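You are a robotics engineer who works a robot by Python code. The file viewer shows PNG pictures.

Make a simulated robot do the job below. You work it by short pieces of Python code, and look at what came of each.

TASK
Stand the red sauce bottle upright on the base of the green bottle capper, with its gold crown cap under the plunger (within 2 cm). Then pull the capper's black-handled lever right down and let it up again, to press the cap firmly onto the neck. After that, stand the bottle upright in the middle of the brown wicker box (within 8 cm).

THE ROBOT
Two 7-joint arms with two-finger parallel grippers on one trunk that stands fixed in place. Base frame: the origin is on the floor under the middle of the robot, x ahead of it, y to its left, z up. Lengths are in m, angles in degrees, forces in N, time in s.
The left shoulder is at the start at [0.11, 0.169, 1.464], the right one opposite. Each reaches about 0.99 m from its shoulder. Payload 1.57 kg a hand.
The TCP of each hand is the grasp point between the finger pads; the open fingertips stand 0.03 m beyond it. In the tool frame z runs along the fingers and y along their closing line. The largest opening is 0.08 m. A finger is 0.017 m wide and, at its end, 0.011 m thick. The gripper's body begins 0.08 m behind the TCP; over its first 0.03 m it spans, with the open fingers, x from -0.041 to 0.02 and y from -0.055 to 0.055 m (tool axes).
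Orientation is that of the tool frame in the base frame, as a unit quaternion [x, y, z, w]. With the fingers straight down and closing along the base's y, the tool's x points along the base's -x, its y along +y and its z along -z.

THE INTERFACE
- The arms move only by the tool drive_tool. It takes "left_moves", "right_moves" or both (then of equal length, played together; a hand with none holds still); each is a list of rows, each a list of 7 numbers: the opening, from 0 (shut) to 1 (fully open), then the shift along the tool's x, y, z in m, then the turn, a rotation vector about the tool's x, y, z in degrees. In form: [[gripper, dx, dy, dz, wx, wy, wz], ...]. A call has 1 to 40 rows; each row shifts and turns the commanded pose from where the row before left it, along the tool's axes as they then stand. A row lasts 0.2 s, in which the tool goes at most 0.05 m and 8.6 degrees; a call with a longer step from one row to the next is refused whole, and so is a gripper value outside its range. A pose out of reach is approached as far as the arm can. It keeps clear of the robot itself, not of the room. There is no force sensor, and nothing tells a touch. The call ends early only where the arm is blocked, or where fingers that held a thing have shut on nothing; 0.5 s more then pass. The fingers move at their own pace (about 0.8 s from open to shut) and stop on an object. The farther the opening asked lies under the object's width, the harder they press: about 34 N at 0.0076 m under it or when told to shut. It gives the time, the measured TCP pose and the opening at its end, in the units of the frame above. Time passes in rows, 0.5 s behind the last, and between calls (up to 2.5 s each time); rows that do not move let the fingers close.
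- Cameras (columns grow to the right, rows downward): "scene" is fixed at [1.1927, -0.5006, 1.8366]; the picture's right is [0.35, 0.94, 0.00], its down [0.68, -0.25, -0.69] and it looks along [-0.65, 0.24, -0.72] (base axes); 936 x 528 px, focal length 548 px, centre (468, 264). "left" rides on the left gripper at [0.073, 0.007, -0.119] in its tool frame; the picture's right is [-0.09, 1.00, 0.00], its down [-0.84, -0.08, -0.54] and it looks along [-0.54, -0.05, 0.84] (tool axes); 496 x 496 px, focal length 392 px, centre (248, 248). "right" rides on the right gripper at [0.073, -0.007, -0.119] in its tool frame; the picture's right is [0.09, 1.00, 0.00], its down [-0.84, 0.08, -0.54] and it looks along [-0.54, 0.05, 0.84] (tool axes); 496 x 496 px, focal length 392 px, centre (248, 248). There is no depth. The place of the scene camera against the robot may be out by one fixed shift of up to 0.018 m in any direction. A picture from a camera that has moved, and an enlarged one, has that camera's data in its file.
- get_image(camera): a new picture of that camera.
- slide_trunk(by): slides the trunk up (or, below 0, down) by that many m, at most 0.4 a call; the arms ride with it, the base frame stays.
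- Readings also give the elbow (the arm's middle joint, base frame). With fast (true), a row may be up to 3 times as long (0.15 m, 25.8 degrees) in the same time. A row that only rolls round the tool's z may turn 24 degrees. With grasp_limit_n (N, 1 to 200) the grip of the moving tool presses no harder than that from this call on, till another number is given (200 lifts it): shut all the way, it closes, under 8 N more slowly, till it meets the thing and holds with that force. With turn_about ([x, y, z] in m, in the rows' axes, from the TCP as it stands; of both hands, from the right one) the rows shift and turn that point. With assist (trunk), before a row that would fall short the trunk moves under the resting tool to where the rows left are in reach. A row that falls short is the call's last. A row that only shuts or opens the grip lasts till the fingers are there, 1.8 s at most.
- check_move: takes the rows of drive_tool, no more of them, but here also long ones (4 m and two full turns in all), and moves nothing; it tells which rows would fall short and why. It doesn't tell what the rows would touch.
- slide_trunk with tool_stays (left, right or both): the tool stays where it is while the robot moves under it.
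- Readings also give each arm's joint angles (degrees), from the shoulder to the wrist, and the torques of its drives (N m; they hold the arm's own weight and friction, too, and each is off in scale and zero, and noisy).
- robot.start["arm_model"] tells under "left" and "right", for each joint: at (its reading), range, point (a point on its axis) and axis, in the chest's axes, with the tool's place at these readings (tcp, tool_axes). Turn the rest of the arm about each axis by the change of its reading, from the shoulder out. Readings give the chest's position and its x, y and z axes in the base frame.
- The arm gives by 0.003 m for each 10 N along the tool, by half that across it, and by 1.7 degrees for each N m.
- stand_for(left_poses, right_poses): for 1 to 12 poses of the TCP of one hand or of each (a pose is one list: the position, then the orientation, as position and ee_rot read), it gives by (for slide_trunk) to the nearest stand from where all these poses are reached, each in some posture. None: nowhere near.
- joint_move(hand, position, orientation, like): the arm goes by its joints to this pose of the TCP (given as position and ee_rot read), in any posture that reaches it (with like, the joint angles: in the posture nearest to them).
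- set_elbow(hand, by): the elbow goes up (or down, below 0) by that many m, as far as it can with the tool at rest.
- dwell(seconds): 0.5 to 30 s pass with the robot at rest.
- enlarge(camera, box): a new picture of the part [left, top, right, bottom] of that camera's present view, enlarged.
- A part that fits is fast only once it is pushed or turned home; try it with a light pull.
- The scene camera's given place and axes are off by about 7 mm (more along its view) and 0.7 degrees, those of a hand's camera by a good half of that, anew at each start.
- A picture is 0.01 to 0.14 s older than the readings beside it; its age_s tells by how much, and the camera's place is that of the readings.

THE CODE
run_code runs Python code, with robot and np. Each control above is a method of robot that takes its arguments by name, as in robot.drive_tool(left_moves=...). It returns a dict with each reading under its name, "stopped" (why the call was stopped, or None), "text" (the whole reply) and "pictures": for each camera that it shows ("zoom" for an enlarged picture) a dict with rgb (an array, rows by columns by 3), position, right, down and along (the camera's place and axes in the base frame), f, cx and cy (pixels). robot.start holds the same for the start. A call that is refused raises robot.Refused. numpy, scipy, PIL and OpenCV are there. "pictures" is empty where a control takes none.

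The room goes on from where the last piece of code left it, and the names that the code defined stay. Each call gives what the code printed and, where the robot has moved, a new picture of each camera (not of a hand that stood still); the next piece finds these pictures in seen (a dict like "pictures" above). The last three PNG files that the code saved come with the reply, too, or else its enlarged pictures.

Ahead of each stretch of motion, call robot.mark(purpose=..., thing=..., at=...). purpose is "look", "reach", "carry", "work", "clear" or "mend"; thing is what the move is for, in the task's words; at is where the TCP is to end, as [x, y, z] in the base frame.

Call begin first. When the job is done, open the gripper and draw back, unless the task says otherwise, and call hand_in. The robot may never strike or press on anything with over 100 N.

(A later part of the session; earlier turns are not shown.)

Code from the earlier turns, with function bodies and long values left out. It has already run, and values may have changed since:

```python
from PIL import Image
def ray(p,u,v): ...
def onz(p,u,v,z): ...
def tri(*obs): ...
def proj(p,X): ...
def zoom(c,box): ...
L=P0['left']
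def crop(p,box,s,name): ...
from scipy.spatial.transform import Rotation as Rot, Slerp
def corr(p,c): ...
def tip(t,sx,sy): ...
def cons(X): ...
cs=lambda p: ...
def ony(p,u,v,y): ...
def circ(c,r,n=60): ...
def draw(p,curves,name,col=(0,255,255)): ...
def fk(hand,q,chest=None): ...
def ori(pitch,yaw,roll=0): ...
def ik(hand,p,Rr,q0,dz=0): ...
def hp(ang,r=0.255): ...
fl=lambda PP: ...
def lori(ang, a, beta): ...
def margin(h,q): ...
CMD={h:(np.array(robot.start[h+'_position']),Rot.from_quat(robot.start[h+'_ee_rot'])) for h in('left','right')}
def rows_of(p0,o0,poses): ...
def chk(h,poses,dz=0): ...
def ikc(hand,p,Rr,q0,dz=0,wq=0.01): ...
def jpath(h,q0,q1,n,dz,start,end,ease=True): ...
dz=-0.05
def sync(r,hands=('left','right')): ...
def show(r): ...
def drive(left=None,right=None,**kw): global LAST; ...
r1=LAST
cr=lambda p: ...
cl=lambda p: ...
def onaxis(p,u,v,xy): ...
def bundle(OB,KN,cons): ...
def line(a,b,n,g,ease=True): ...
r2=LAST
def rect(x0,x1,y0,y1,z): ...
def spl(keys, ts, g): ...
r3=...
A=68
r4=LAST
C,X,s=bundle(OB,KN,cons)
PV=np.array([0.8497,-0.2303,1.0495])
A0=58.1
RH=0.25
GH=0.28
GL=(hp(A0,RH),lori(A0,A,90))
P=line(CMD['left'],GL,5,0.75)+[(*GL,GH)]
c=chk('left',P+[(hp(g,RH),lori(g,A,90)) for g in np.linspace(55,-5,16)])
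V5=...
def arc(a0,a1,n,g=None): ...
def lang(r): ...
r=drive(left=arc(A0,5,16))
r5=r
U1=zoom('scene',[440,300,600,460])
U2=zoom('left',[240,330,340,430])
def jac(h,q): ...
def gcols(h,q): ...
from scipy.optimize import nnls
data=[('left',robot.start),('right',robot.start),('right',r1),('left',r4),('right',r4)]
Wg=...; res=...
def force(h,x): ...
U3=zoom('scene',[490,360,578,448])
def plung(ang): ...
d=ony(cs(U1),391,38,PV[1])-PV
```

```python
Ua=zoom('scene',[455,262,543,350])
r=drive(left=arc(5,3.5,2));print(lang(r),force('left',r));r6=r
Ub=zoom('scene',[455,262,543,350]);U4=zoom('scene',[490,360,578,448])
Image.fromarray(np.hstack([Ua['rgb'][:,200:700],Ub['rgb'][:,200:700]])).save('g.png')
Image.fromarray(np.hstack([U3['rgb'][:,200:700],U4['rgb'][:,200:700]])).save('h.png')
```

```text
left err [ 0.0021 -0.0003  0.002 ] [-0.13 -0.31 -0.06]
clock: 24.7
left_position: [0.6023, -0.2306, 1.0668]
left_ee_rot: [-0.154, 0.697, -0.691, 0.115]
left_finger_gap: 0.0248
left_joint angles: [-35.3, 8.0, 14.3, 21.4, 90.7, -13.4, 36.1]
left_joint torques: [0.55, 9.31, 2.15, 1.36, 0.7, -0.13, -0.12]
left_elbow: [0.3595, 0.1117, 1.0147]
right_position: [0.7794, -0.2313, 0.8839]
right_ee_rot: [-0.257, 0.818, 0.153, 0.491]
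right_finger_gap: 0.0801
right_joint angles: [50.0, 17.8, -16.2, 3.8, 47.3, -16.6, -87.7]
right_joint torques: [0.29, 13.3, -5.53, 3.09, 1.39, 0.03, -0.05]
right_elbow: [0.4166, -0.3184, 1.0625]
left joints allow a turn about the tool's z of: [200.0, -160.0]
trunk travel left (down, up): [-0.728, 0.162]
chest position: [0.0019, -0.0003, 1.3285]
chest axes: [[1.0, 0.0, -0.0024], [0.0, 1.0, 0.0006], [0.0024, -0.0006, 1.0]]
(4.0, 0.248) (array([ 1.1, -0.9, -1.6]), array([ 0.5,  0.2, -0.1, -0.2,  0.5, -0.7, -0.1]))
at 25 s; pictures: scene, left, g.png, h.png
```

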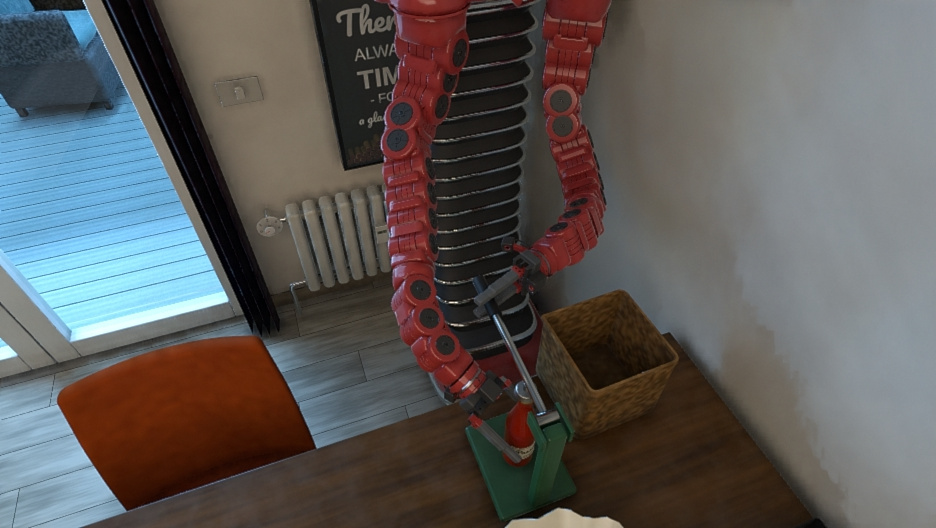

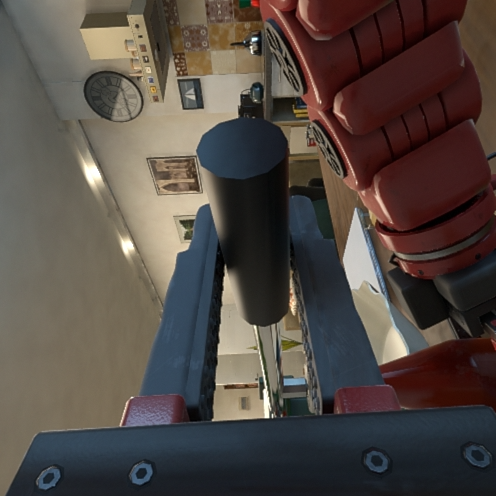

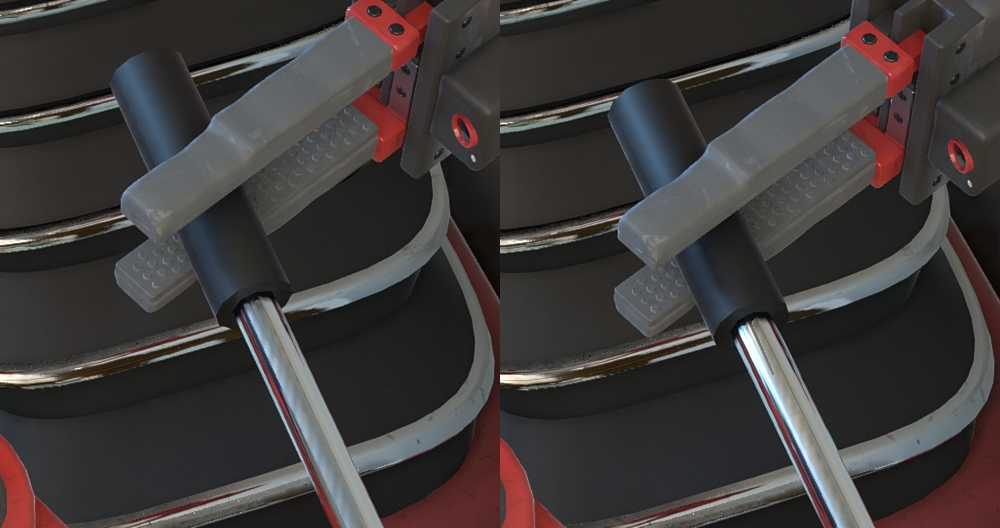

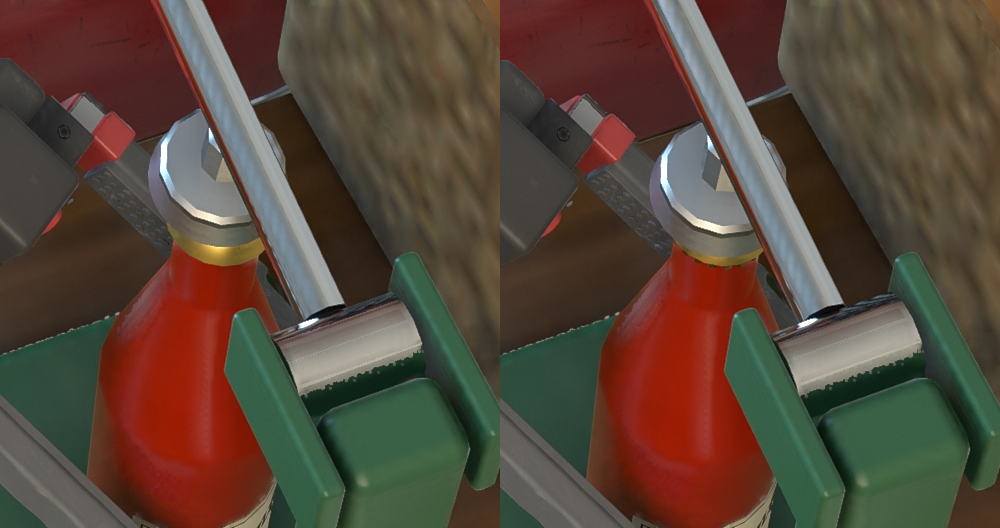

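```python
cur=3.5
for nxt in(1.5,0.0,-1.5):
    r=drive(left=arc(cur,nxt,2));cur=nxt;F=force('left',r)[0];print('>>',cur,lang(r),F)
    if F[2]<-9 or r['stopped']:break
Uc=zoom('scene',[455,262,543,350]);U5=zoom('scene',[490,360,578,448])
Image.fromarray(np.hstack([Ub['rgb'][:,200:700],Uc['rgb'][:,200:700]])).save('g.png')
Image.fromarray(np.hstack([U4['rgb'][:,200:700],U5['rgb'][:,200:700]])).save('h.png')
```

```text
left err [0.0026 0.0003 0.0028] [-0.16 -0.21  0.35]
clock: 25.6
left_position: [0.6024, -0.23, 1.0588]
left_ee_rot: [-0.145, 0.694, -0.693, 0.129]
left_finger_gap: 0.0248
left_joint angles: [-34.0, 7.8, 12.6, 21.0, 91.3, -13.3, 30.1]
left_joint torques: [1.0, 9.58, 2.92, -0.15, 0.38, 1.27, -0.03]
left_elbow: [0.3541, 0.1086, 1.0068]
right_position: [0.7793, -0.2316, 0.8837]
right_ee_rot: [-0.256, 0.818, 0.154, 0.492]
right_finger_gap: 0.0801
right_joint angles: [50.0, 17.8, -16.1, 3.8, 47.3, -16.6, -87.7]
right_joint torques: [0.65, 13.18, -5.02, 2.8, 1.33, 0.0, 0.0]
right_elbow: [0.4166, -0.3184, 1.0625]
left joints allow a turn about the tool's z of: [200.0, -170.0]
trunk travel left (down, up): [-0.728, 0.162]
chest position: [0.002, -0.0008, 1.3287]
chest axes: [[1.0, -0.0001, -0.0024], [0.0001, 1.0, 0.001], [0.0024, -0.001, 1.0]]
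>> 1.5 (2.15, 0.2475) [ 2.9 -0.6 -2. ]
left err [0.0024 0.0016 0.0007] [-0.14 -0.11  0.25]
clock: 26.4
left_position: [0.6021, -0.2287, 1.0502]
left_ee_rot: [0.136, -0.693, 0.695, -0.137]
left_finger_gap: 0.0248
left_joint angles: [-33.1, 7.7, 11.4, 20.8, 91.7, -13.5, 25.9]
left_joint torques: [1.1, 8.82, 3.18, 0.03, 0.48, 0.99, 0.16]
left_elbow: [0.3495, 0.1101, 1.0042]
right_position: [0.7793, -0.2314, 0.8836]
right_ee_rot: [-0.257, 0.817, 0.155, 0.493]
right_finger_gap: 0.0801
right_joint angles: [50.0, 17.8, -16.1, 3.9, 47.3, -16.6, -87.7]
right_joint torques: [0.96, 13.1, -5.61, 3.26, 1.33, 0.05, -0.06]
right_elbow: [0.4166, -0.3184, 1.0625]
left joints allow a turn about the tool's z of: [190.0, -170.0]
trunk travel left (down, up): [-0.728, 0.162]
chest position: [0.002, -0.0008, 1.3287]
chest axes: [[1.0, 0.0, -0.0024], [0.0, 1.0, 0.001], [0.0024, -0.001, 1.0]]
>> 0.0 (0.16, 0.2476) [ 2.3  0.4 -2.1]
left err [0.0027 0.0015 0.0067] [-0.56 -0.34  0.42]
clock: 27.2
left_position: [0.6025, -0.2288, 1.0497]
left_ee_rot: [0.127, -0.688, 0.699, -0.148]
left_finger_gap: 0.0252
left_joint angles: [-32.1, 7.9, 10.3, 20.4, 92.3, -13.6, 21.7]
left_joint torques: [1.84, -24.04, 5.55, -31.68, -2.28, -4.76, -0.13]
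left_elbow: [0.3494, 0.1062, 0.9997]
right_position: [0.7787, -0.2298, 0.8845]
right_ee_rot: [-0.258, 0.817, 0.154, 0.492]
right_finger_gap: 0.0801
right_joint angles: [49.7, 17.9, -15.9, 3.8, 47.7, -16.6, -87.9]
right_joint torques: [0.48, 13.0, -4.96, 2.9, 1.4, -0.04, -0.09]
right_elbow: [0.4147, -0.319, 1.0664]
left joints allow a turn about the tool's z of: [190.0, -180.0]
trunk travel left (down, up): [-0.728, 0.162]
chest position: [0.001, 0.001, 1.3304]
chest axes: [[1.0, 0.0, -0.0008], [0.0, 1.0, 0.0004], [0.0008, -0.0004, 1.0]]
>> -1.5 (0.05, 0.2472) [  6.4  -5.9 -27.5]
at 27 s; pictures: scene, left, g.png, h.png
```

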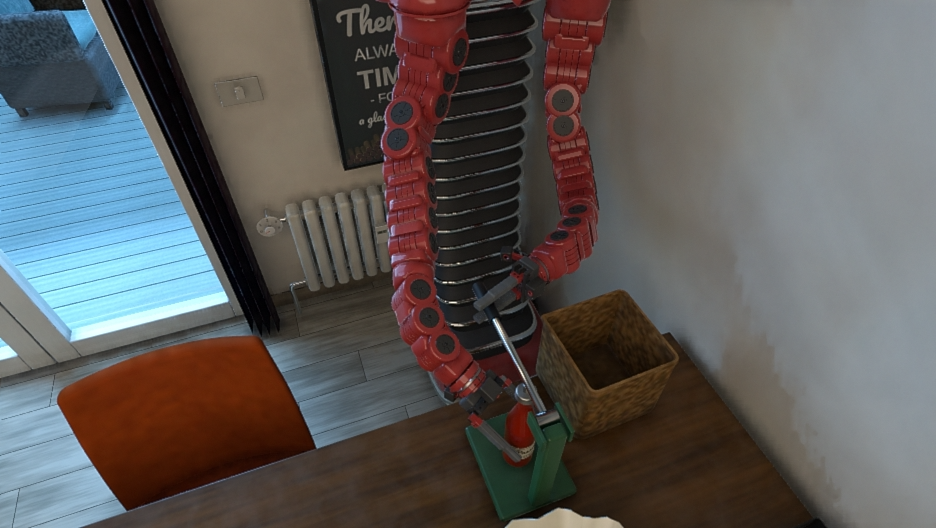

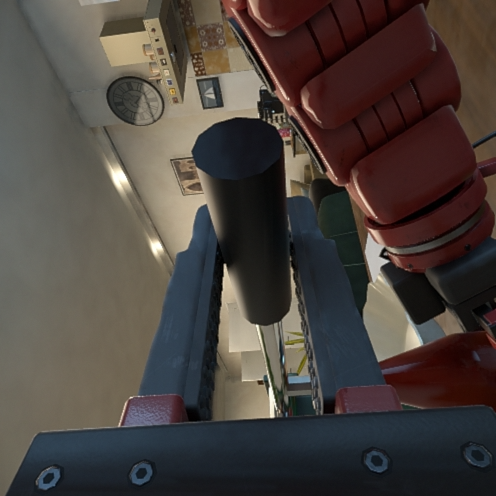

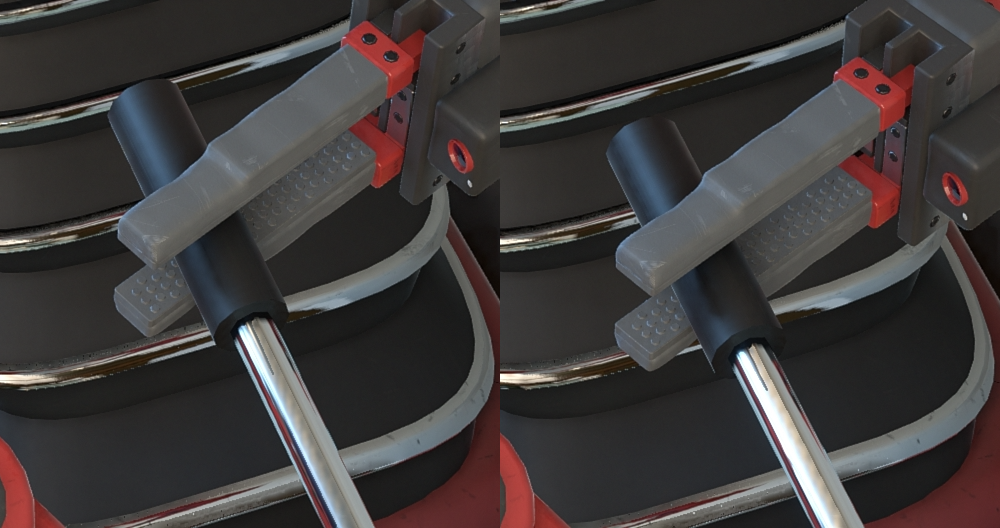

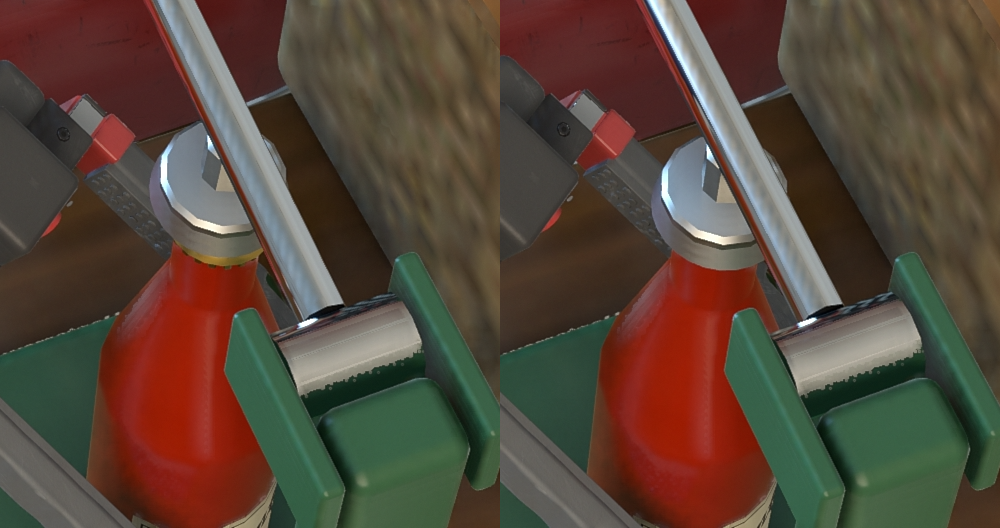

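```python
for p,u,v in((Ua,455,303),(Ub,452,323),(Uc,448,348)):
    d=ony(cs(p),u,v,PV[1])-PV;print(np.hypot(d[0],d[2]),np.degrees(np.arctan2(d[2],-d[0])))
print(chk('left',arc(-1.5,A0,14)))
```

```text
0.2086634419406656 7.832484400804565
0.20852874820616701 4.839563220794248
0.20935166791436174 0.9743282962463087
every row is in reach
at 27 s; pictures: scene
```

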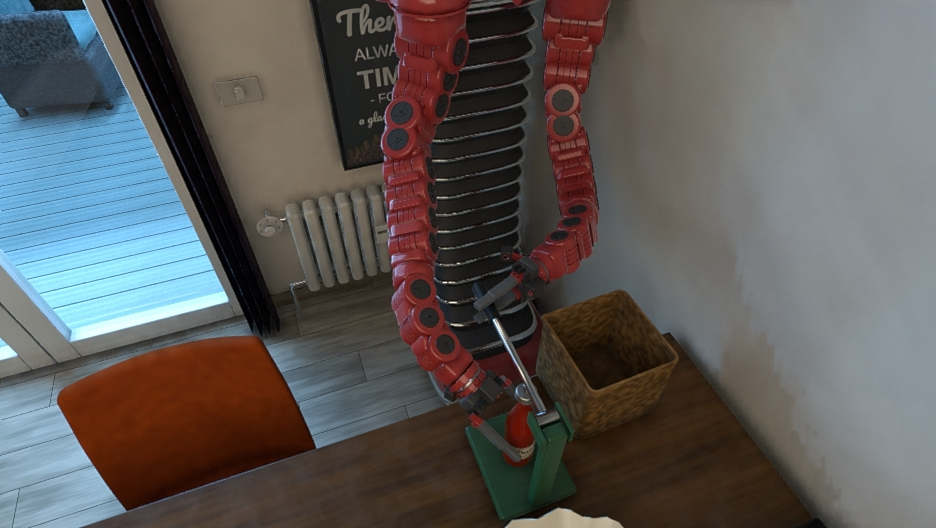

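```python
robot.mark(purpose='work',thing="capper's black-handled lever",at=hp(57,RH).tolist())
r=drive(left=arc(-1.5,57,14));print(lang(r),force('left',r))
V6=zoom('scene',[490,190,630,310]);U6=zoom('scene',[490,360,578,448])
Image.fromarray(np.hstack([V5['rgb'][:,100:600],V6['rgb'][:,100:600]])).save('g.png');Image.fromarray(U6['rgb']).save('h.png')
```

```text
left err [ 0.0022  0.0001 -0.0011] [-0.05  0.04  0.21]
clock: 30.5
left_position: [0.7157, -0.2302, 1.2581]
left_ee_rot: [-0.451, 0.673, -0.546, -0.212]
left_finger_gap: 0.0249
left_joint angles: [-47.4, 29.0, 23.6, 6.7, 70.1, -28.5, 82.7]
left_joint torques: [-0.3, 16.54, -0.52, 5.89, 2.02, 0.17, -0.07]
left_elbow: [0.4784, 0.0455, 1.2761]
right_position: [0.7802, -0.2312, 0.8827]
right_ee_rot: [-0.257, 0.817, 0.154, 0.492]
right_finger_gap: 0.0801
right_joint angles: [50.7, 17.7, -16.6, 4.0, 46.3, -16.7, -87.1]
right_joint torques: [0.97, 12.55, -5.94, 3.03, 1.26, 0.15, 0.01]
right_elbow: [0.4148, -0.3187, 1.0615]
left joints allow a turn about the tool's z of: [260.0, -110.0]
trunk travel left (down, up): [-0.728, 0.162]
chest position: [0.0057, -0.0015, 1.3271]
chest axes: [[1.0, 0.0, -0.0037], [0.0001, 1.0, 0.0013], [0.0037, -0.0013, 1.0]]
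(57.28, 0.2479) (array([-1. , -0.2,  1. ]), array([ 0.3, -0.9, -0. ,  1.7,  0.9, -0.1, -0.1]))
at 30 s; pictures: scene, left, g.png, h.png
```

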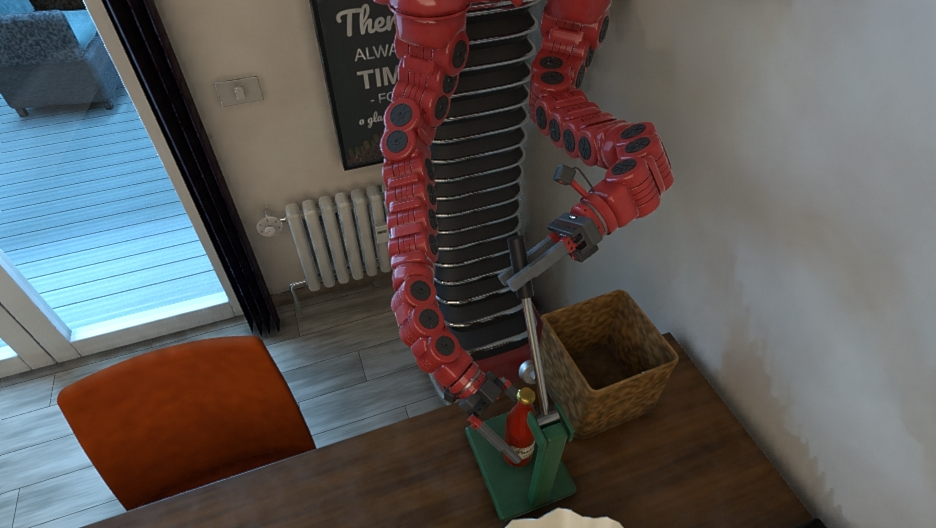

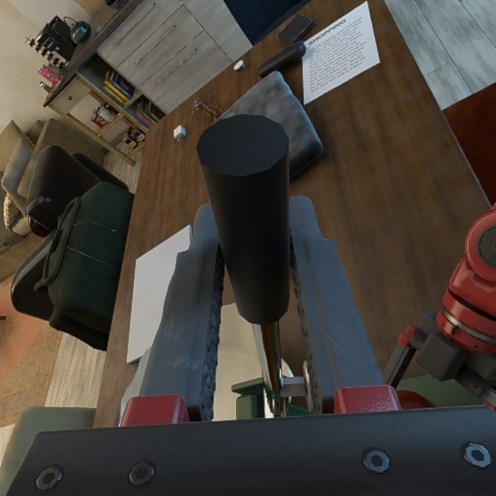

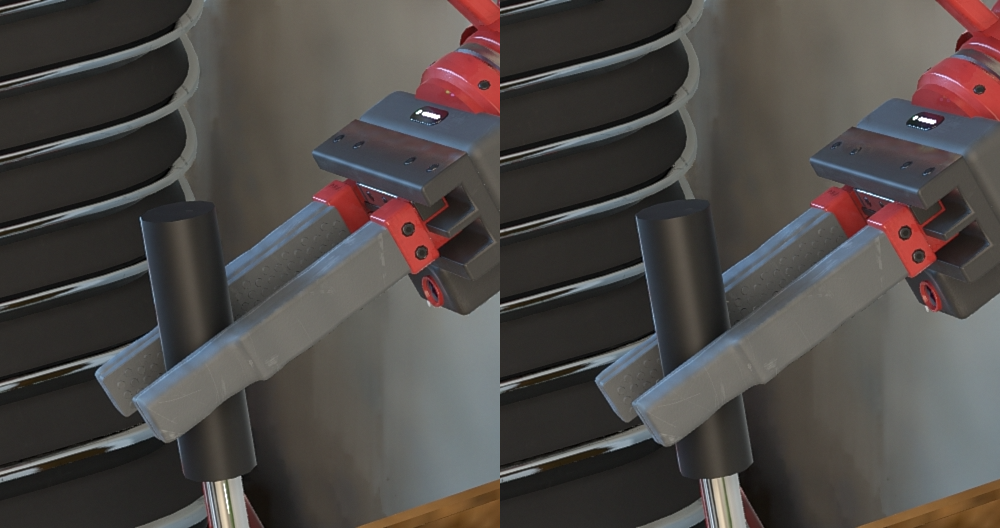

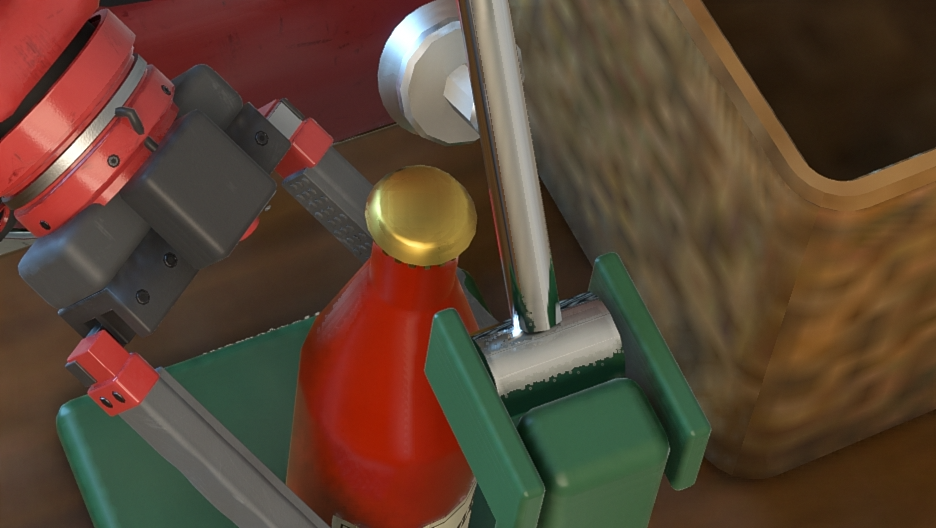

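```python
sync(LAST)
BC=(X['b1']+X['b3'])/2;print('box centre',BC)
print('floor corner',tri((cs(U1),752,146),(cl(L),158,30)))
G3=np.array([0.7807,-0.2303,0.993])
KEY=[[*G3,28,35],[0.777,-0.228,1.005,28,34],[0.735,-0.198,1.03,28,27],[0.700,-0.178,1.10,28,19],[0.690,-0.165,1.175,28,14],[0.692,-0.115,1.205,28,14],[0.695,-0.04,1.20,28,17],[0.695,-0.006,1.16,28,18],[0.695,-0.004,1.07,28,18],[0.695,-0.004,1.0,28,18]]
TS=[0,1.5,4,7,10,12.5,15.5,18,21,25]
PR=spl(KEY,TS,0)
def seg(a,b,n=12):return np.linspace(a,b,n)
def armpts(h,q):
    a,b,p=fk(h,q,LAST['chest position']);pp=list(p[1:])+[a-b[:,2]*0.1]
    return np.vstack([seg(pp[i],pp[i+1]) for i in range(len(pp)-1)])
lev=seg(PV,hp(A0,.3),40)
from scipy.spatial.distance import cdist
q=np.array(LAST['right_joint angles']);QR=[]
for p,o,g in PR:
    q,e,pts=ikc('right',p,o,q,dz,0.05);QR.append(q)
    print(p.round(3),q.round(0),round(e,1),'lever-arm',cdist(lev,armpts('right',q)).min().round(3),'lever-cap',cdist(np.vstack([lev,X['pl']]),[p+[0,0,.025]]).min().round(3),pts[3].round(2))
ql=np.array(LAST['left_joint angles'])
for qq in([-50,37,28,10,20,-33,60],[-45,37,27,10,10,-33,60],[-40,36,26,11,25,-34,75],[-35,36,25,10,30,-35,75],[-30,36,22,10,25,-35,70]):
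    a,b,p=fk('left',np.array(qq,float),LAST['chest position']);print(qq,a.round(3),b[:,2].round(2),'elbow',p[3].round(2),'wrist',p[5].round(2),min(cdist(armpts('left',qq),armpts('right',x)).min() for x in QR).round(3))
```

```text
box centre [ 0.6966 -0.0036  0.9622]
floor corner (array([0.6054, 0.0693, 0.7909]), [0.0076, 0.0076])
[ 0.779 -0.229  1.001] [ 58.  22. -22.   2.  46. -16. -79.] 0.0 lever-arm 0.132 lever-cap 0.062 [ 0.45 -0.37  1.17]
[ 0.772 -0.225  1.009] [ 62.  23. -24.   1.  45. -15. -78.] 0.0 lever-arm 0.132 lever-cap 0.055 [ 0.44 -0.38  1.19]
[ 0.754 -0.211  1.018] [ 68.  23. -29.  -1.  45. -12. -77.] 0.0 lever-arm 0.14 lever-cap 0.057 [ 0.43 -0.37  1.2 ]
[ 0.735 -0.198  1.03 ] [ 73.  24. -34.  -4.  50.  -9. -79.] 0.1 lever-arm 0.15 lever-cap 0.067 [ 0.42 -0.37  1.22]
[ 0.721 -0.19   1.049] [  76.   24.  -36.   -6.   72.   -6. -100.] 0.8 lever-arm 0.153 lever-cap 0.075 [ 0.41 -0.37  1.23]
[ 0.708 -0.184  1.074] [  74.   28.  -36.   -8.   84.   -7. -102.] 21.8 lever-arm 0.137 lever-cap 0.089 [ 0.41 -0.36  1.27]
[ 0.7   -0.178  1.1  ] [ 71.  34. -36.  -9.  89.  -9. -91.] 36.9 lever-arm 0.116 lever-cap 0.102 [ 0.42 -0.34  1.32]
[ 0.695 -0.174  1.127] [ 70.  37. -36.  -9.  93. -11. -85.] 46.9 lever-arm 0.1 lever-cap 0.096 [ 0.42 -0.32  1.35]
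[ 0.691 -0.17   1.154] [ 71.  37. -36.  -8.  91. -11. -81.] 59.1 lever-arm 0.088 lever-cap 0.089 [ 0.42 -0.33  1.35]
[ 0.69  -0.165  1.175] [ 72.  37. -36.  -7.  89. -12. -77.] 68.2 lever-arm 0.078 lever-cap 0.086 [ 0.42 -0.33  1.35]
[ 0.69  -0.15   1.191] [ 71.  37. -36.  -6.  87. -12. -72.] 74.6 lever-arm 0.071 lever-cap 0.093 [ 0.42 -0.33  1.35]
[ 0.692 -0.127  1.203] [ 69.  37. -36.  -5.  86. -12. -69.] 80.2 lever-arm 0.074 lever-cap 0.111 [ 0.42 -0.32  1.35]
[ 0.693 -0.103  1.205] [ 66.  37. -36.  -6.  88. -11. -70.] 82.0 lever-arm 0.09 lever-cap 0.133 [ 0.43 -0.3   1.35]
[ 0.694 -0.076  1.204] [ 62.  37. -36.  -6.  90.  -9. -72.] 80.3 lever-arm 0.112 lever-cap 0.159 [ 0.44 -0.27  1.35]
[ 0.695 -0.05   1.201] [ 58.  37. -36.  -7.  92.  -8. -74.] 77.0 lever-arm 0.135 lever-cap 0.184 [ 0.45 -0.25  1.35]
[ 0.695 -0.031  1.197] [ 54.  37. -36.  -7.  94.  -6. -75.] 73.2 lever-arm 0.154 lever-cap 0.203 [ 0.45 -0.23  1.35]
[ 0.695 -0.014  1.181] [ 49.  37. -36.  -8.  94.  -4. -74.] 64.6 lever-arm 0.176 lever-cap 0.221 [ 0.46 -0.2   1.35]
[ 0.695 -0.006  1.16 ] [ 46.  37. -36.  -9.  90.  -2. -69.] 54.3 lever-arm 0.191 lever-cap 0.232 [ 0.46 -0.18  1.35]
[ 0.695 -0.005  1.132] [ 42.  37. -36. -10.  76.   0. -54.] 41.4 lever-arm 0.207 lever-cap 0.237 [ 0.46 -0.15  1.35]
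[ 0.695 -0.004  1.099] [ 34.  37. -36. -12.  41.   5. -13.] 19.8 lever-arm 0.242 lever-cap 0.244 [ 0.45 -0.11  1.35]
[ 0.695 -0.004  1.07 ] [ 28.  37. -33. -13.  30.   5.  -4.] 0.1 lever-arm 0.246 lever-cap 0.244 [ 0.46 -0.09  1.35]
[ 0.695 -0.004  1.048] [ 27.  34. -31. -14.  29.   6.  -9.] 0.0 lever-arm 0.231 lever-cap 0.244 [ 0.47 -0.1   1.33]
[ 0.695 -0.004  1.029] [ 26.  33. -30. -13.  28.   7. -13.] 0.0 lever-arm 0.222 lever-cap 0.246 [ 0.49 -0.11  1.32]
[ 0.695 -0.004  1.013] [ 26.  31. -29. -13.  27.   8. -17.] 0.0 lever-arm 0.218 lever-cap 0.249 [ 0.49 -0.12  1.3 ]
[ 0.695 -0.004  1.   ] [ 26.  30. -28. -13.  26.   8. -19.] 0.0 lever-arm 0.216 lever-cap 0.251 [ 0.5  -0.12  1.28]
[-50, 37, 28, 10, 20, -33, 60] [ 0.788 -0.019  1.34 ] [ 0.67 -0.48 -0.56] elbow [0.47 0.08 1.38] wrist [0.64 0.08 1.46] 0.166
[-45, 37, 27, 10, 10, -33, 60] [0.806 0.071 1.322] [ 0.72 -0.28 -0.63] elbow [0.48 0.1  1.38] wrist [0.65 0.13 1.46] 0.185
[-40, 36, 26, 11, 25, -34, 75] [0.805 0.044 1.347] [ 0.7  -0.44 -0.55] elbow [0.49 0.12 1.37] wrist [0.65 0.14 1.47] 0.199
[-35, 36, 25, 10, 30, -35, 75] [0.798 0.056 1.336] [ 0.63 -0.51 -0.59] elbow [0.49 0.15 1.37] wrist [0.66 0.16 1.46] 0.218
[-30, 36, 22, 10, 25, -35, 70] [0.809 0.087 1.332] [ 0.65 -0.42 -0.63] elbow [0.5  0.16 1.38] wrist [0.67 0.18 1.47] 0.228
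at 30 s; pictures: none, as the robot has not moved
```

```python
pL,oL=CMD['left']
back=(pL-oL.apply([0,0,0.06]),oL)
qb,e,_=ikc('left',*back,ql,dz,0.05);print(qb,e)
qp=np.array([-44,35.5,28,10,20,-34,68.]);a,b,_=fk('left',qp,LAST['chest position']);PARK=(a,Rot.from_matrix(b));print(a,b[:,2],_[5])
PL=[(pL,oL,0.75)]+[(pL-oL.apply([0,0,d]),oL,0.75) for d in(0.012,0.034,0.06)]+[(p,o,1) for p,o in jpath('left',qb,qp,9,dz,back,PARK,ease=False)]
rw=np.array(rows_of(*CMD['left'],PL))
for (p,o,g),r_ in zip(PL,rw):
    tips=[p+o.apply([0,s*.05,.03]) for s in(-1,1)]
    print(p,round(np.linalg.norm(r_[1:4]),3),round(np.linalg.norm(r_[4:]),1),cdist(lev,tips).min().round(3))
def chk2(PL,PR):
    return robot.check_move(left_moves=rows_of(*CMD['left'],PL),right_moves=rows_of(*CMD['right'],PR))['text']
O3=ori(28,35)
print(chk2(PL+[PL[-1]]*(len(PR)+1),[(*CMD['right'],1)]*len(PL)+[(G3,O3,1)]+PR))
```

```text
[-47.9091  28.7224  29.7496   8.3294  76.6328 -32.2875  85.807 ] 0.056099665108500375
[0.7987 0.0475 1.2945] [ 0.6474 -0.3879 -0.6561] [0.6595 0.1309 1.4355]
[ 0.7157 -0.2302  1.2581] 0.0 0.0 0.054
[ 0.7132 -0.2191  1.2619] 0.012 0.0 0.05
[ 0.7087 -0.1987  1.2688] 0.022 0.0 0.047
[ 0.7033 -0.1746  1.2769] 0.026 0.0 0.054
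[ 0.7172 -0.1591  1.2731] 0.021 5.7 0.063
[ 0.7312 -0.1411  1.2707] 0.023 5.7 0.072
[ 0.7448 -0.1205  1.2698] 0.025 5.6 0.09
[ 0.7576 -0.0976  1.2705] 0.026 5.5 0.113
[ 0.7694 -0.0724  1.2727] 0.028 5.5 0.141
[ 0.7797 -0.0451  1.2763] 0.029 5.4 0.172
[ 0.7883 -0.0158  1.2812] 0.031 5.3 0.205
[0.7947 0.0151 1.2874] 0.032 5.2 0.24
[0.7987 0.0475 1.2945] 0.033 5.1 0.276
every row is in reach
at 30 s; pictures: scene
```

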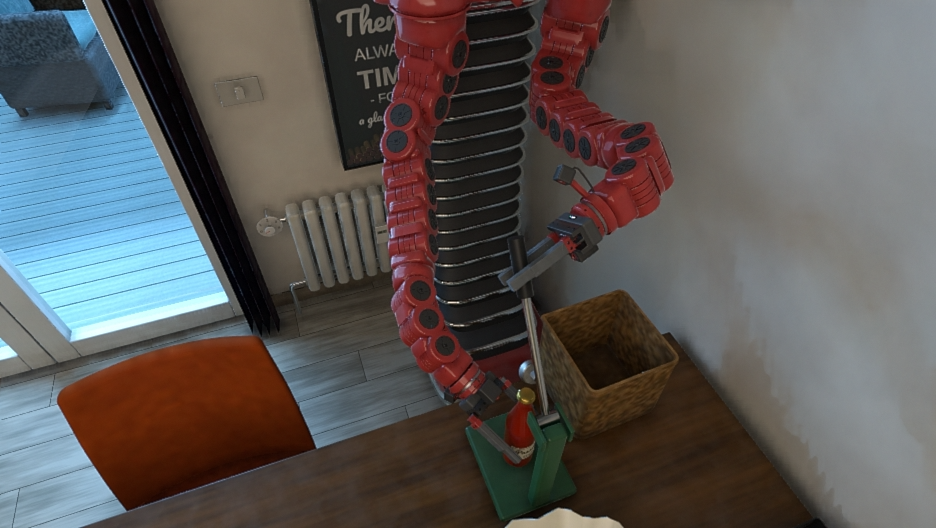

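```python
robot.mark(purpose='clear',thing="capper's black-handled lever",at=PARK[0].tolist())
r=drive(left=PL)
if not r['stopped']:
    sync(r,['right'])
    P=line(CMD['right'],(G3,O3),5,1);P[-1]=(G3,O3,0.7)
    c=chk('right',P+PR);print(c)
    if 'every' in c:
        robot.mark(purpose='reach',thing='red sauce bottle',at=G3.tolist())
        r=drive(right=P)
        T1=zoom('scene',[480,350,590,460]);T2=zoom('right',[130,160,370,400])
        Image.fromarray(T1['rgb']).save('g.png')
        t=np.array(r['right_position']);draw(cr(T2),[circ(t+[0,0,h],0.0125) for h in(-0.0096,0.0096)],'h.png')
```

```text
left err [-0.002   0.0036  0.0009] [ 0.06 -0.1   0.09]
clock: 34.2
left_position: [0.7967, 0.0511, 1.2954]
left_ee_rot: [-0.538, 0.733, -0.382, 0.162]
left_finger_gap: 0.0799
left_joint angles: [-32.9, 30.4, 23.6, 13.4, 32.6, -34.4, 77.7]
left_joint torques: [-0.2, 12.14, 0.07, 3.09, 0.55, 0.67, 0.13]
left_elbow: [0.4822, 0.1394, 1.332]
right_position: [0.78, -0.2307, 0.8828]
right_ee_rot: [-0.257, 0.818, 0.154, 0.492]
right_finger_gap: 0.0801
right_joint angles: [50.5, 17.7, -16.4, 4.0, 46.5, -16.7, -87.2]
right_joint torques: [0.76, 13.03, -5.75, 2.84, 1.27, 0.05, 0.0]
right_elbow: [0.4157, -0.3191, 1.0601]
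left joints allow a turn about the tool's z of: [260.0, -110.0]
trunk travel left (down, up): [-0.728, 0.162]
chest position: [0.0053, -0.001, 1.3272]
chest axes: [[1.0, 0.0, -0.0034], [0.0, 1.0, 0.0009], [0.0034, -0.0009, 1.0]]
every row is in reach
right err [-0.0018  0.      0.0002] [-0.16 -0.16 -0.08]
clock: 35.9
left_position: [0.7968, 0.0503, 1.2951]
left_ee_rot: [-0.538, 0.733, -0.382, 0.162]
left_finger_gap: 0.0799
left_joint angles: [-33.0, 30.4, 23.6, 13.4, 32.7, -34.3, 77.8]
left_joint torques: [0.37, 12.6, -0.16, 3.2, 0.64, 0.65, 0.08]
left_elbow: [0.4822, 0.1394, 1.332]
right_position: [0.7789, -0.2303, 0.9932]
right_ee_rot: [-0.258, 0.817, 0.153, 0.492]
right_finger_gap: 0.0558
right_joint angles: [75.6, 22.2, -33.1, -0.1, 37.7, -14.6, -74.1]
right_joint torques: [0.42, 7.73, -5.13, 2.8, 1.16, 0.28, -0.1]
right_elbow: [0.406, -0.3437, 1.1548]
right joints allow a turn about the tool's z of: [300.0, -110.0]
trunk travel left (down, up): [-0.728, 0.162]
chest position: [0.0036, -0.0008, 1.3287]
chest axes: [[1.0, -0.0001, -0.0033], [0.0001, 1.0, 0.0009], [0.0033, -0.0009, 1.0]]
at 36 s; pictures: scene, right, left, g.png, h.png
```

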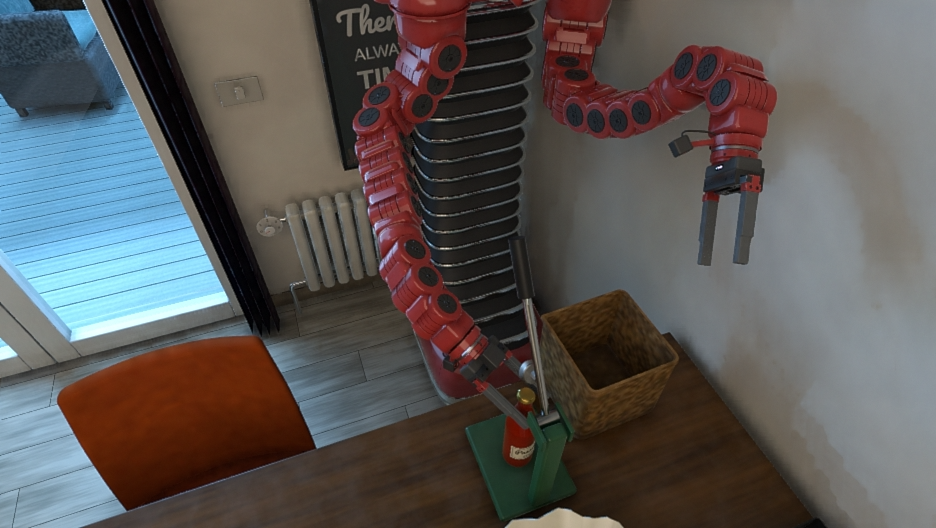

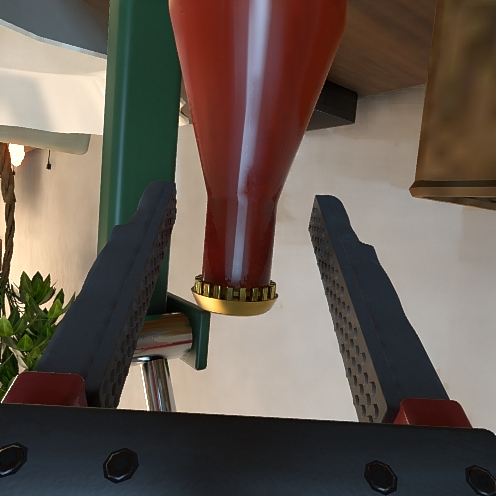

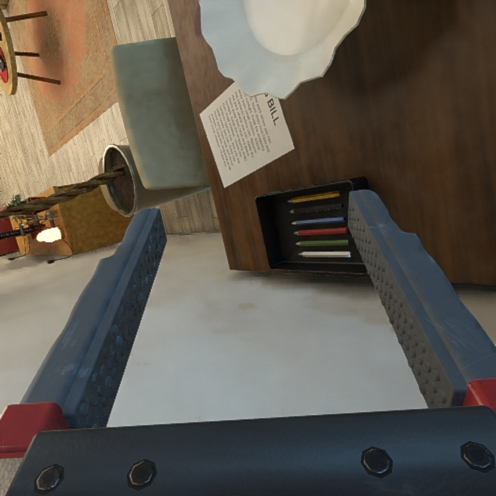

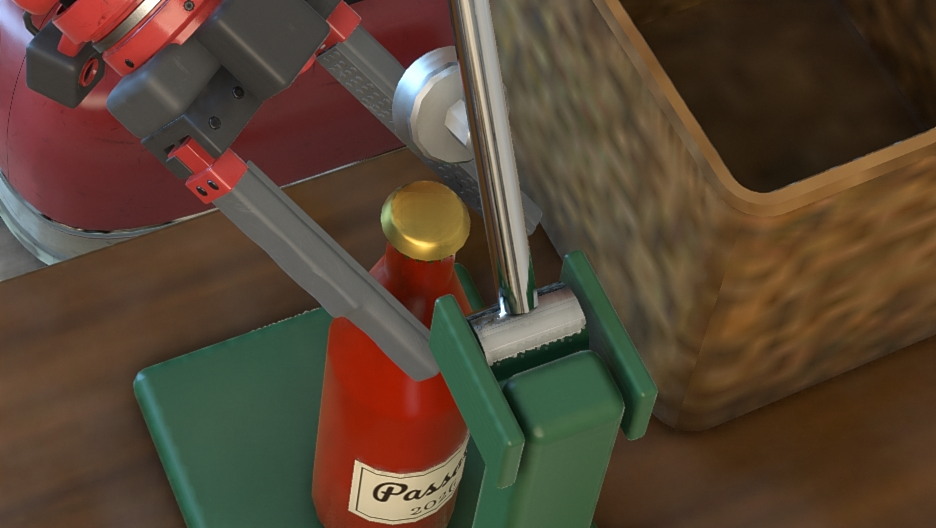

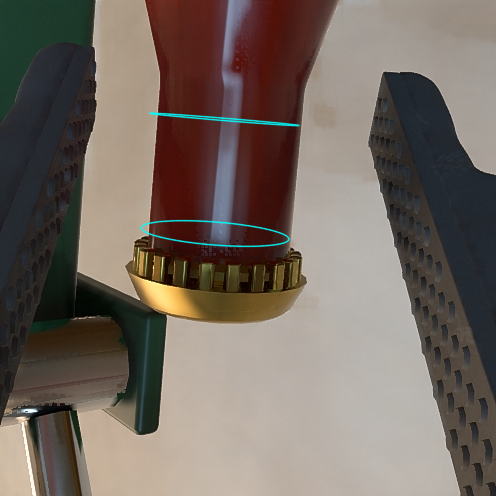

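```python
sync(LAST,['right'])
G3=np.array([0.7797,-0.2290,0.990])
robot.mark(purpose='reach',thing='red sauce bottle',at=G3.tolist())
r=drive(right=[(G3,O3,0.5),(G3,O3,0)]);r7=r;print(force('right',r))
T3=zoom('scene',[480,370,590,480]);Image.fromarray(T3['rgb']).save('g.png')
T4=zoom('scene',[530,280,690,445]);Image.fromarray(np.clip((T4['rgb']/255.)**0.6*255,0,255).astype(np.uint8)).save('h.png')
```

```text
right err [0.0005 0.     0.0012] [ 0.   -0.01  0.05]
clock: 36.7
left_position: [0.7969, 0.0504, 1.295]
left_ee_rot: [-0.538, 0.733, -0.382, 0.162]
left_finger_gap: 0.0799
left_joint angles: [-33.0, 30.4, 23.6, 13.4, 32.7, -34.3, 77.8]
left_joint torques: [0.33, 12.69, -0.13, 3.34, 0.6, 0.67, 0.11]
left_elbow: [0.4822, 0.1394, 1.332]
right_position: [0.7802, -0.229, 0.9912]
right_ee_rot: [-0.258, 0.817, 0.155, 0.491]
right_finger_gap: 0.025
right_joint angles: [74.8, 22.0, -32.6, 0.1, 37.6, -14.7, -74.2]
right_joint torques: [1.07, 9.24, -6.39, 3.81, 1.27, 0.03, -0.04]
right_elbow: [0.4048, -0.3444, 1.1526]
right joints allow a turn about the tool's z of: [300.0, -110.0]
trunk travel left (down, up): [-0.728, 0.162]
chest position: [0.0038, -0.001, 1.3286]
chest axes: [[1.0, 0.0, -0.0034], [0.0, 1.0, 0.0009], [0.0034, -0.0009, 1.0]]
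(array([-5. , -0.2,  4.5]), array([ 0.7, -0.1, -0.6, -0.4, -0. ,  1. , -0. ]))
at 37 s; pictures: scene, right, g.png, h.png
```

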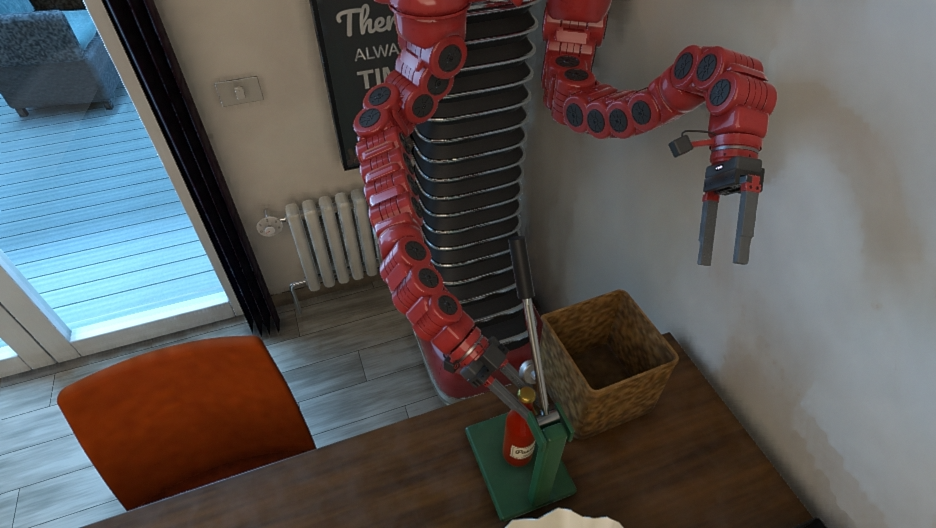

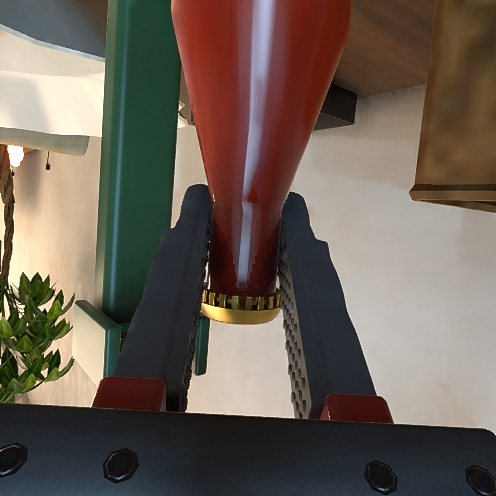

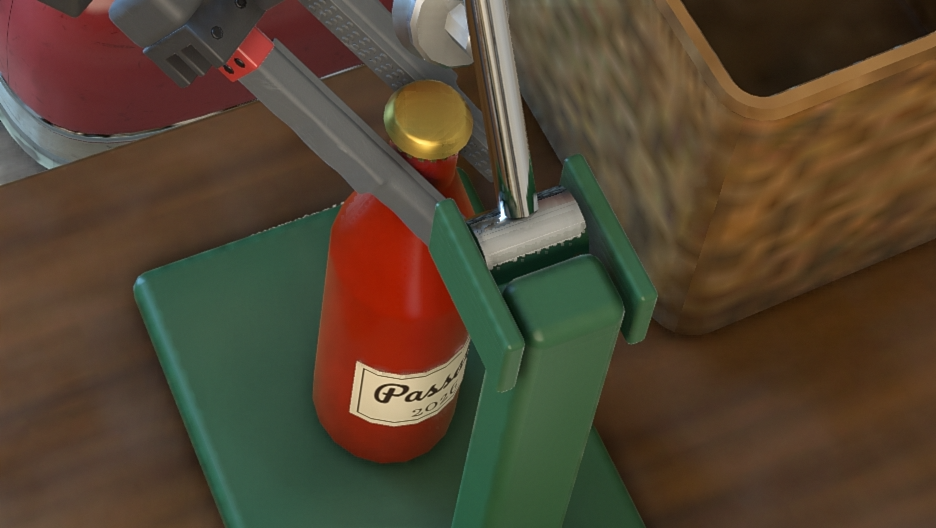

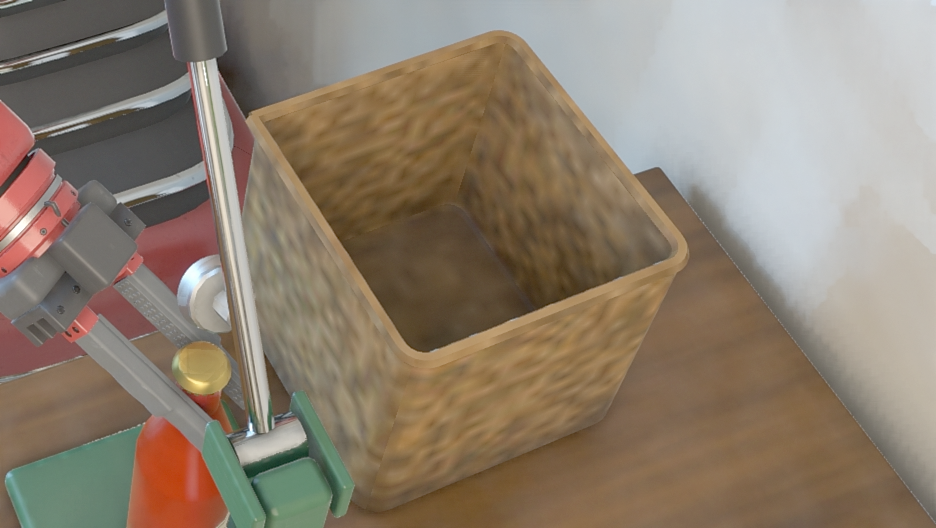

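```python
print(onz(cs(T4),378,511,.77),onz(cs(T4),603,420,.77),[onz(cs(T4),455,203,z) for z in(.77,.78,.79)],onz(cs(T4),250,116,.962))
KEY=[[*G3,28,35],[0.777,-0.228,1.004,28,34],[0.735,-0.200,1.03,28,27],[0.702,-0.182,1.10,28,19],[0.690,-0.168,1.175,28,14],[0.692,-0.115,1.207,28,14],[0.696,-0.04,1.202,28,17],[0.697,-0.006,1.16,28,18],[0.697,-0.004,1.07,28,18],[0.697,-0.004,0.994,28,18]]
TS=[0,2,5,8,11,14,17,19.5,22.5,27]
PR=spl(KEY,TS,0)
c=chk('right',PR+[(np.array([0.697,-0.004,0.975]),ori(28,18))]);print(c)
if 'every' in c:
    robot.mark(purpose='carry',thing='red sauce bottle',at=[0.697,-0.004,0.98])
    r=drive(right=PR);print(force('right',r));r8=r
    T5=zoom('scene',[530,270,690,445]);Image.fromarray(np.clip((T5['rgb']/255.)**0.7*255,0,255).astype(np.uint8)).save('h.png')
```

```text
[ 0.7935 -0.0864  0.77  ] [0.7889 0.0883 0.77  ] [array([0.5978, 0.086 , 0.77  ]), array([0.6034, 0.0805, 0.78  ]), array([0.609 , 0.0751, 0.79  ])] [ 0.6002 -0.1069  0.962 ]
every row is in reach
right err [0.0019 0.0008 0.0009] [0.05 0.26 0.17]
clock: 43.7
left_position: [0.7967, 0.0511, 1.296]
left_ee_rot: [-0.539, 0.733, -0.383, 0.162]
left_finger_gap: 0.0799
left_joint angles: [-32.5, 30.2, 23.4, 13.6, 33.0, -34.4, 78.2]
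left_joint torques: [0.12, 12.69, -0.04, 3.39, 0.58, 0.64, 0.06]
left_elbow: [0.4841, 0.1394, 1.3303]
right_position: [0.6989, -0.0032, 0.9949]
right_ee_rot: [-0.135, 0.848, 0.082, 0.507]
right_finger_gap: 0.0246
right_joint angles: [1.9, 4.8, -26.6, 27.2, -22.9, -21.3, -37.0]
right_joint torques: [1.09, 19.87, -6.74, 8.59, 1.72, 3.91, 0.03]
right_elbow: [0.3038, -0.0307, 1.0548]
right joints allow a turn about the tool's z of: [220.0, -210.0]
trunk travel left (down, up): [-0.728, 0.162]
chest position: [0.0041, 0.0, 1.328]
chest axes: [[1.0, 0.0, -0.0036], [0.0, 1.0, -0.0001], [0.0036, 0.0001, 1.0]]
(array([7.3, 0.9, 3.5]), array([-0.3,  0.3,  0.4,  0.2,  0.5, -1. ,  0. ]))
at 44 s; pictures: scene, right, h.png
```

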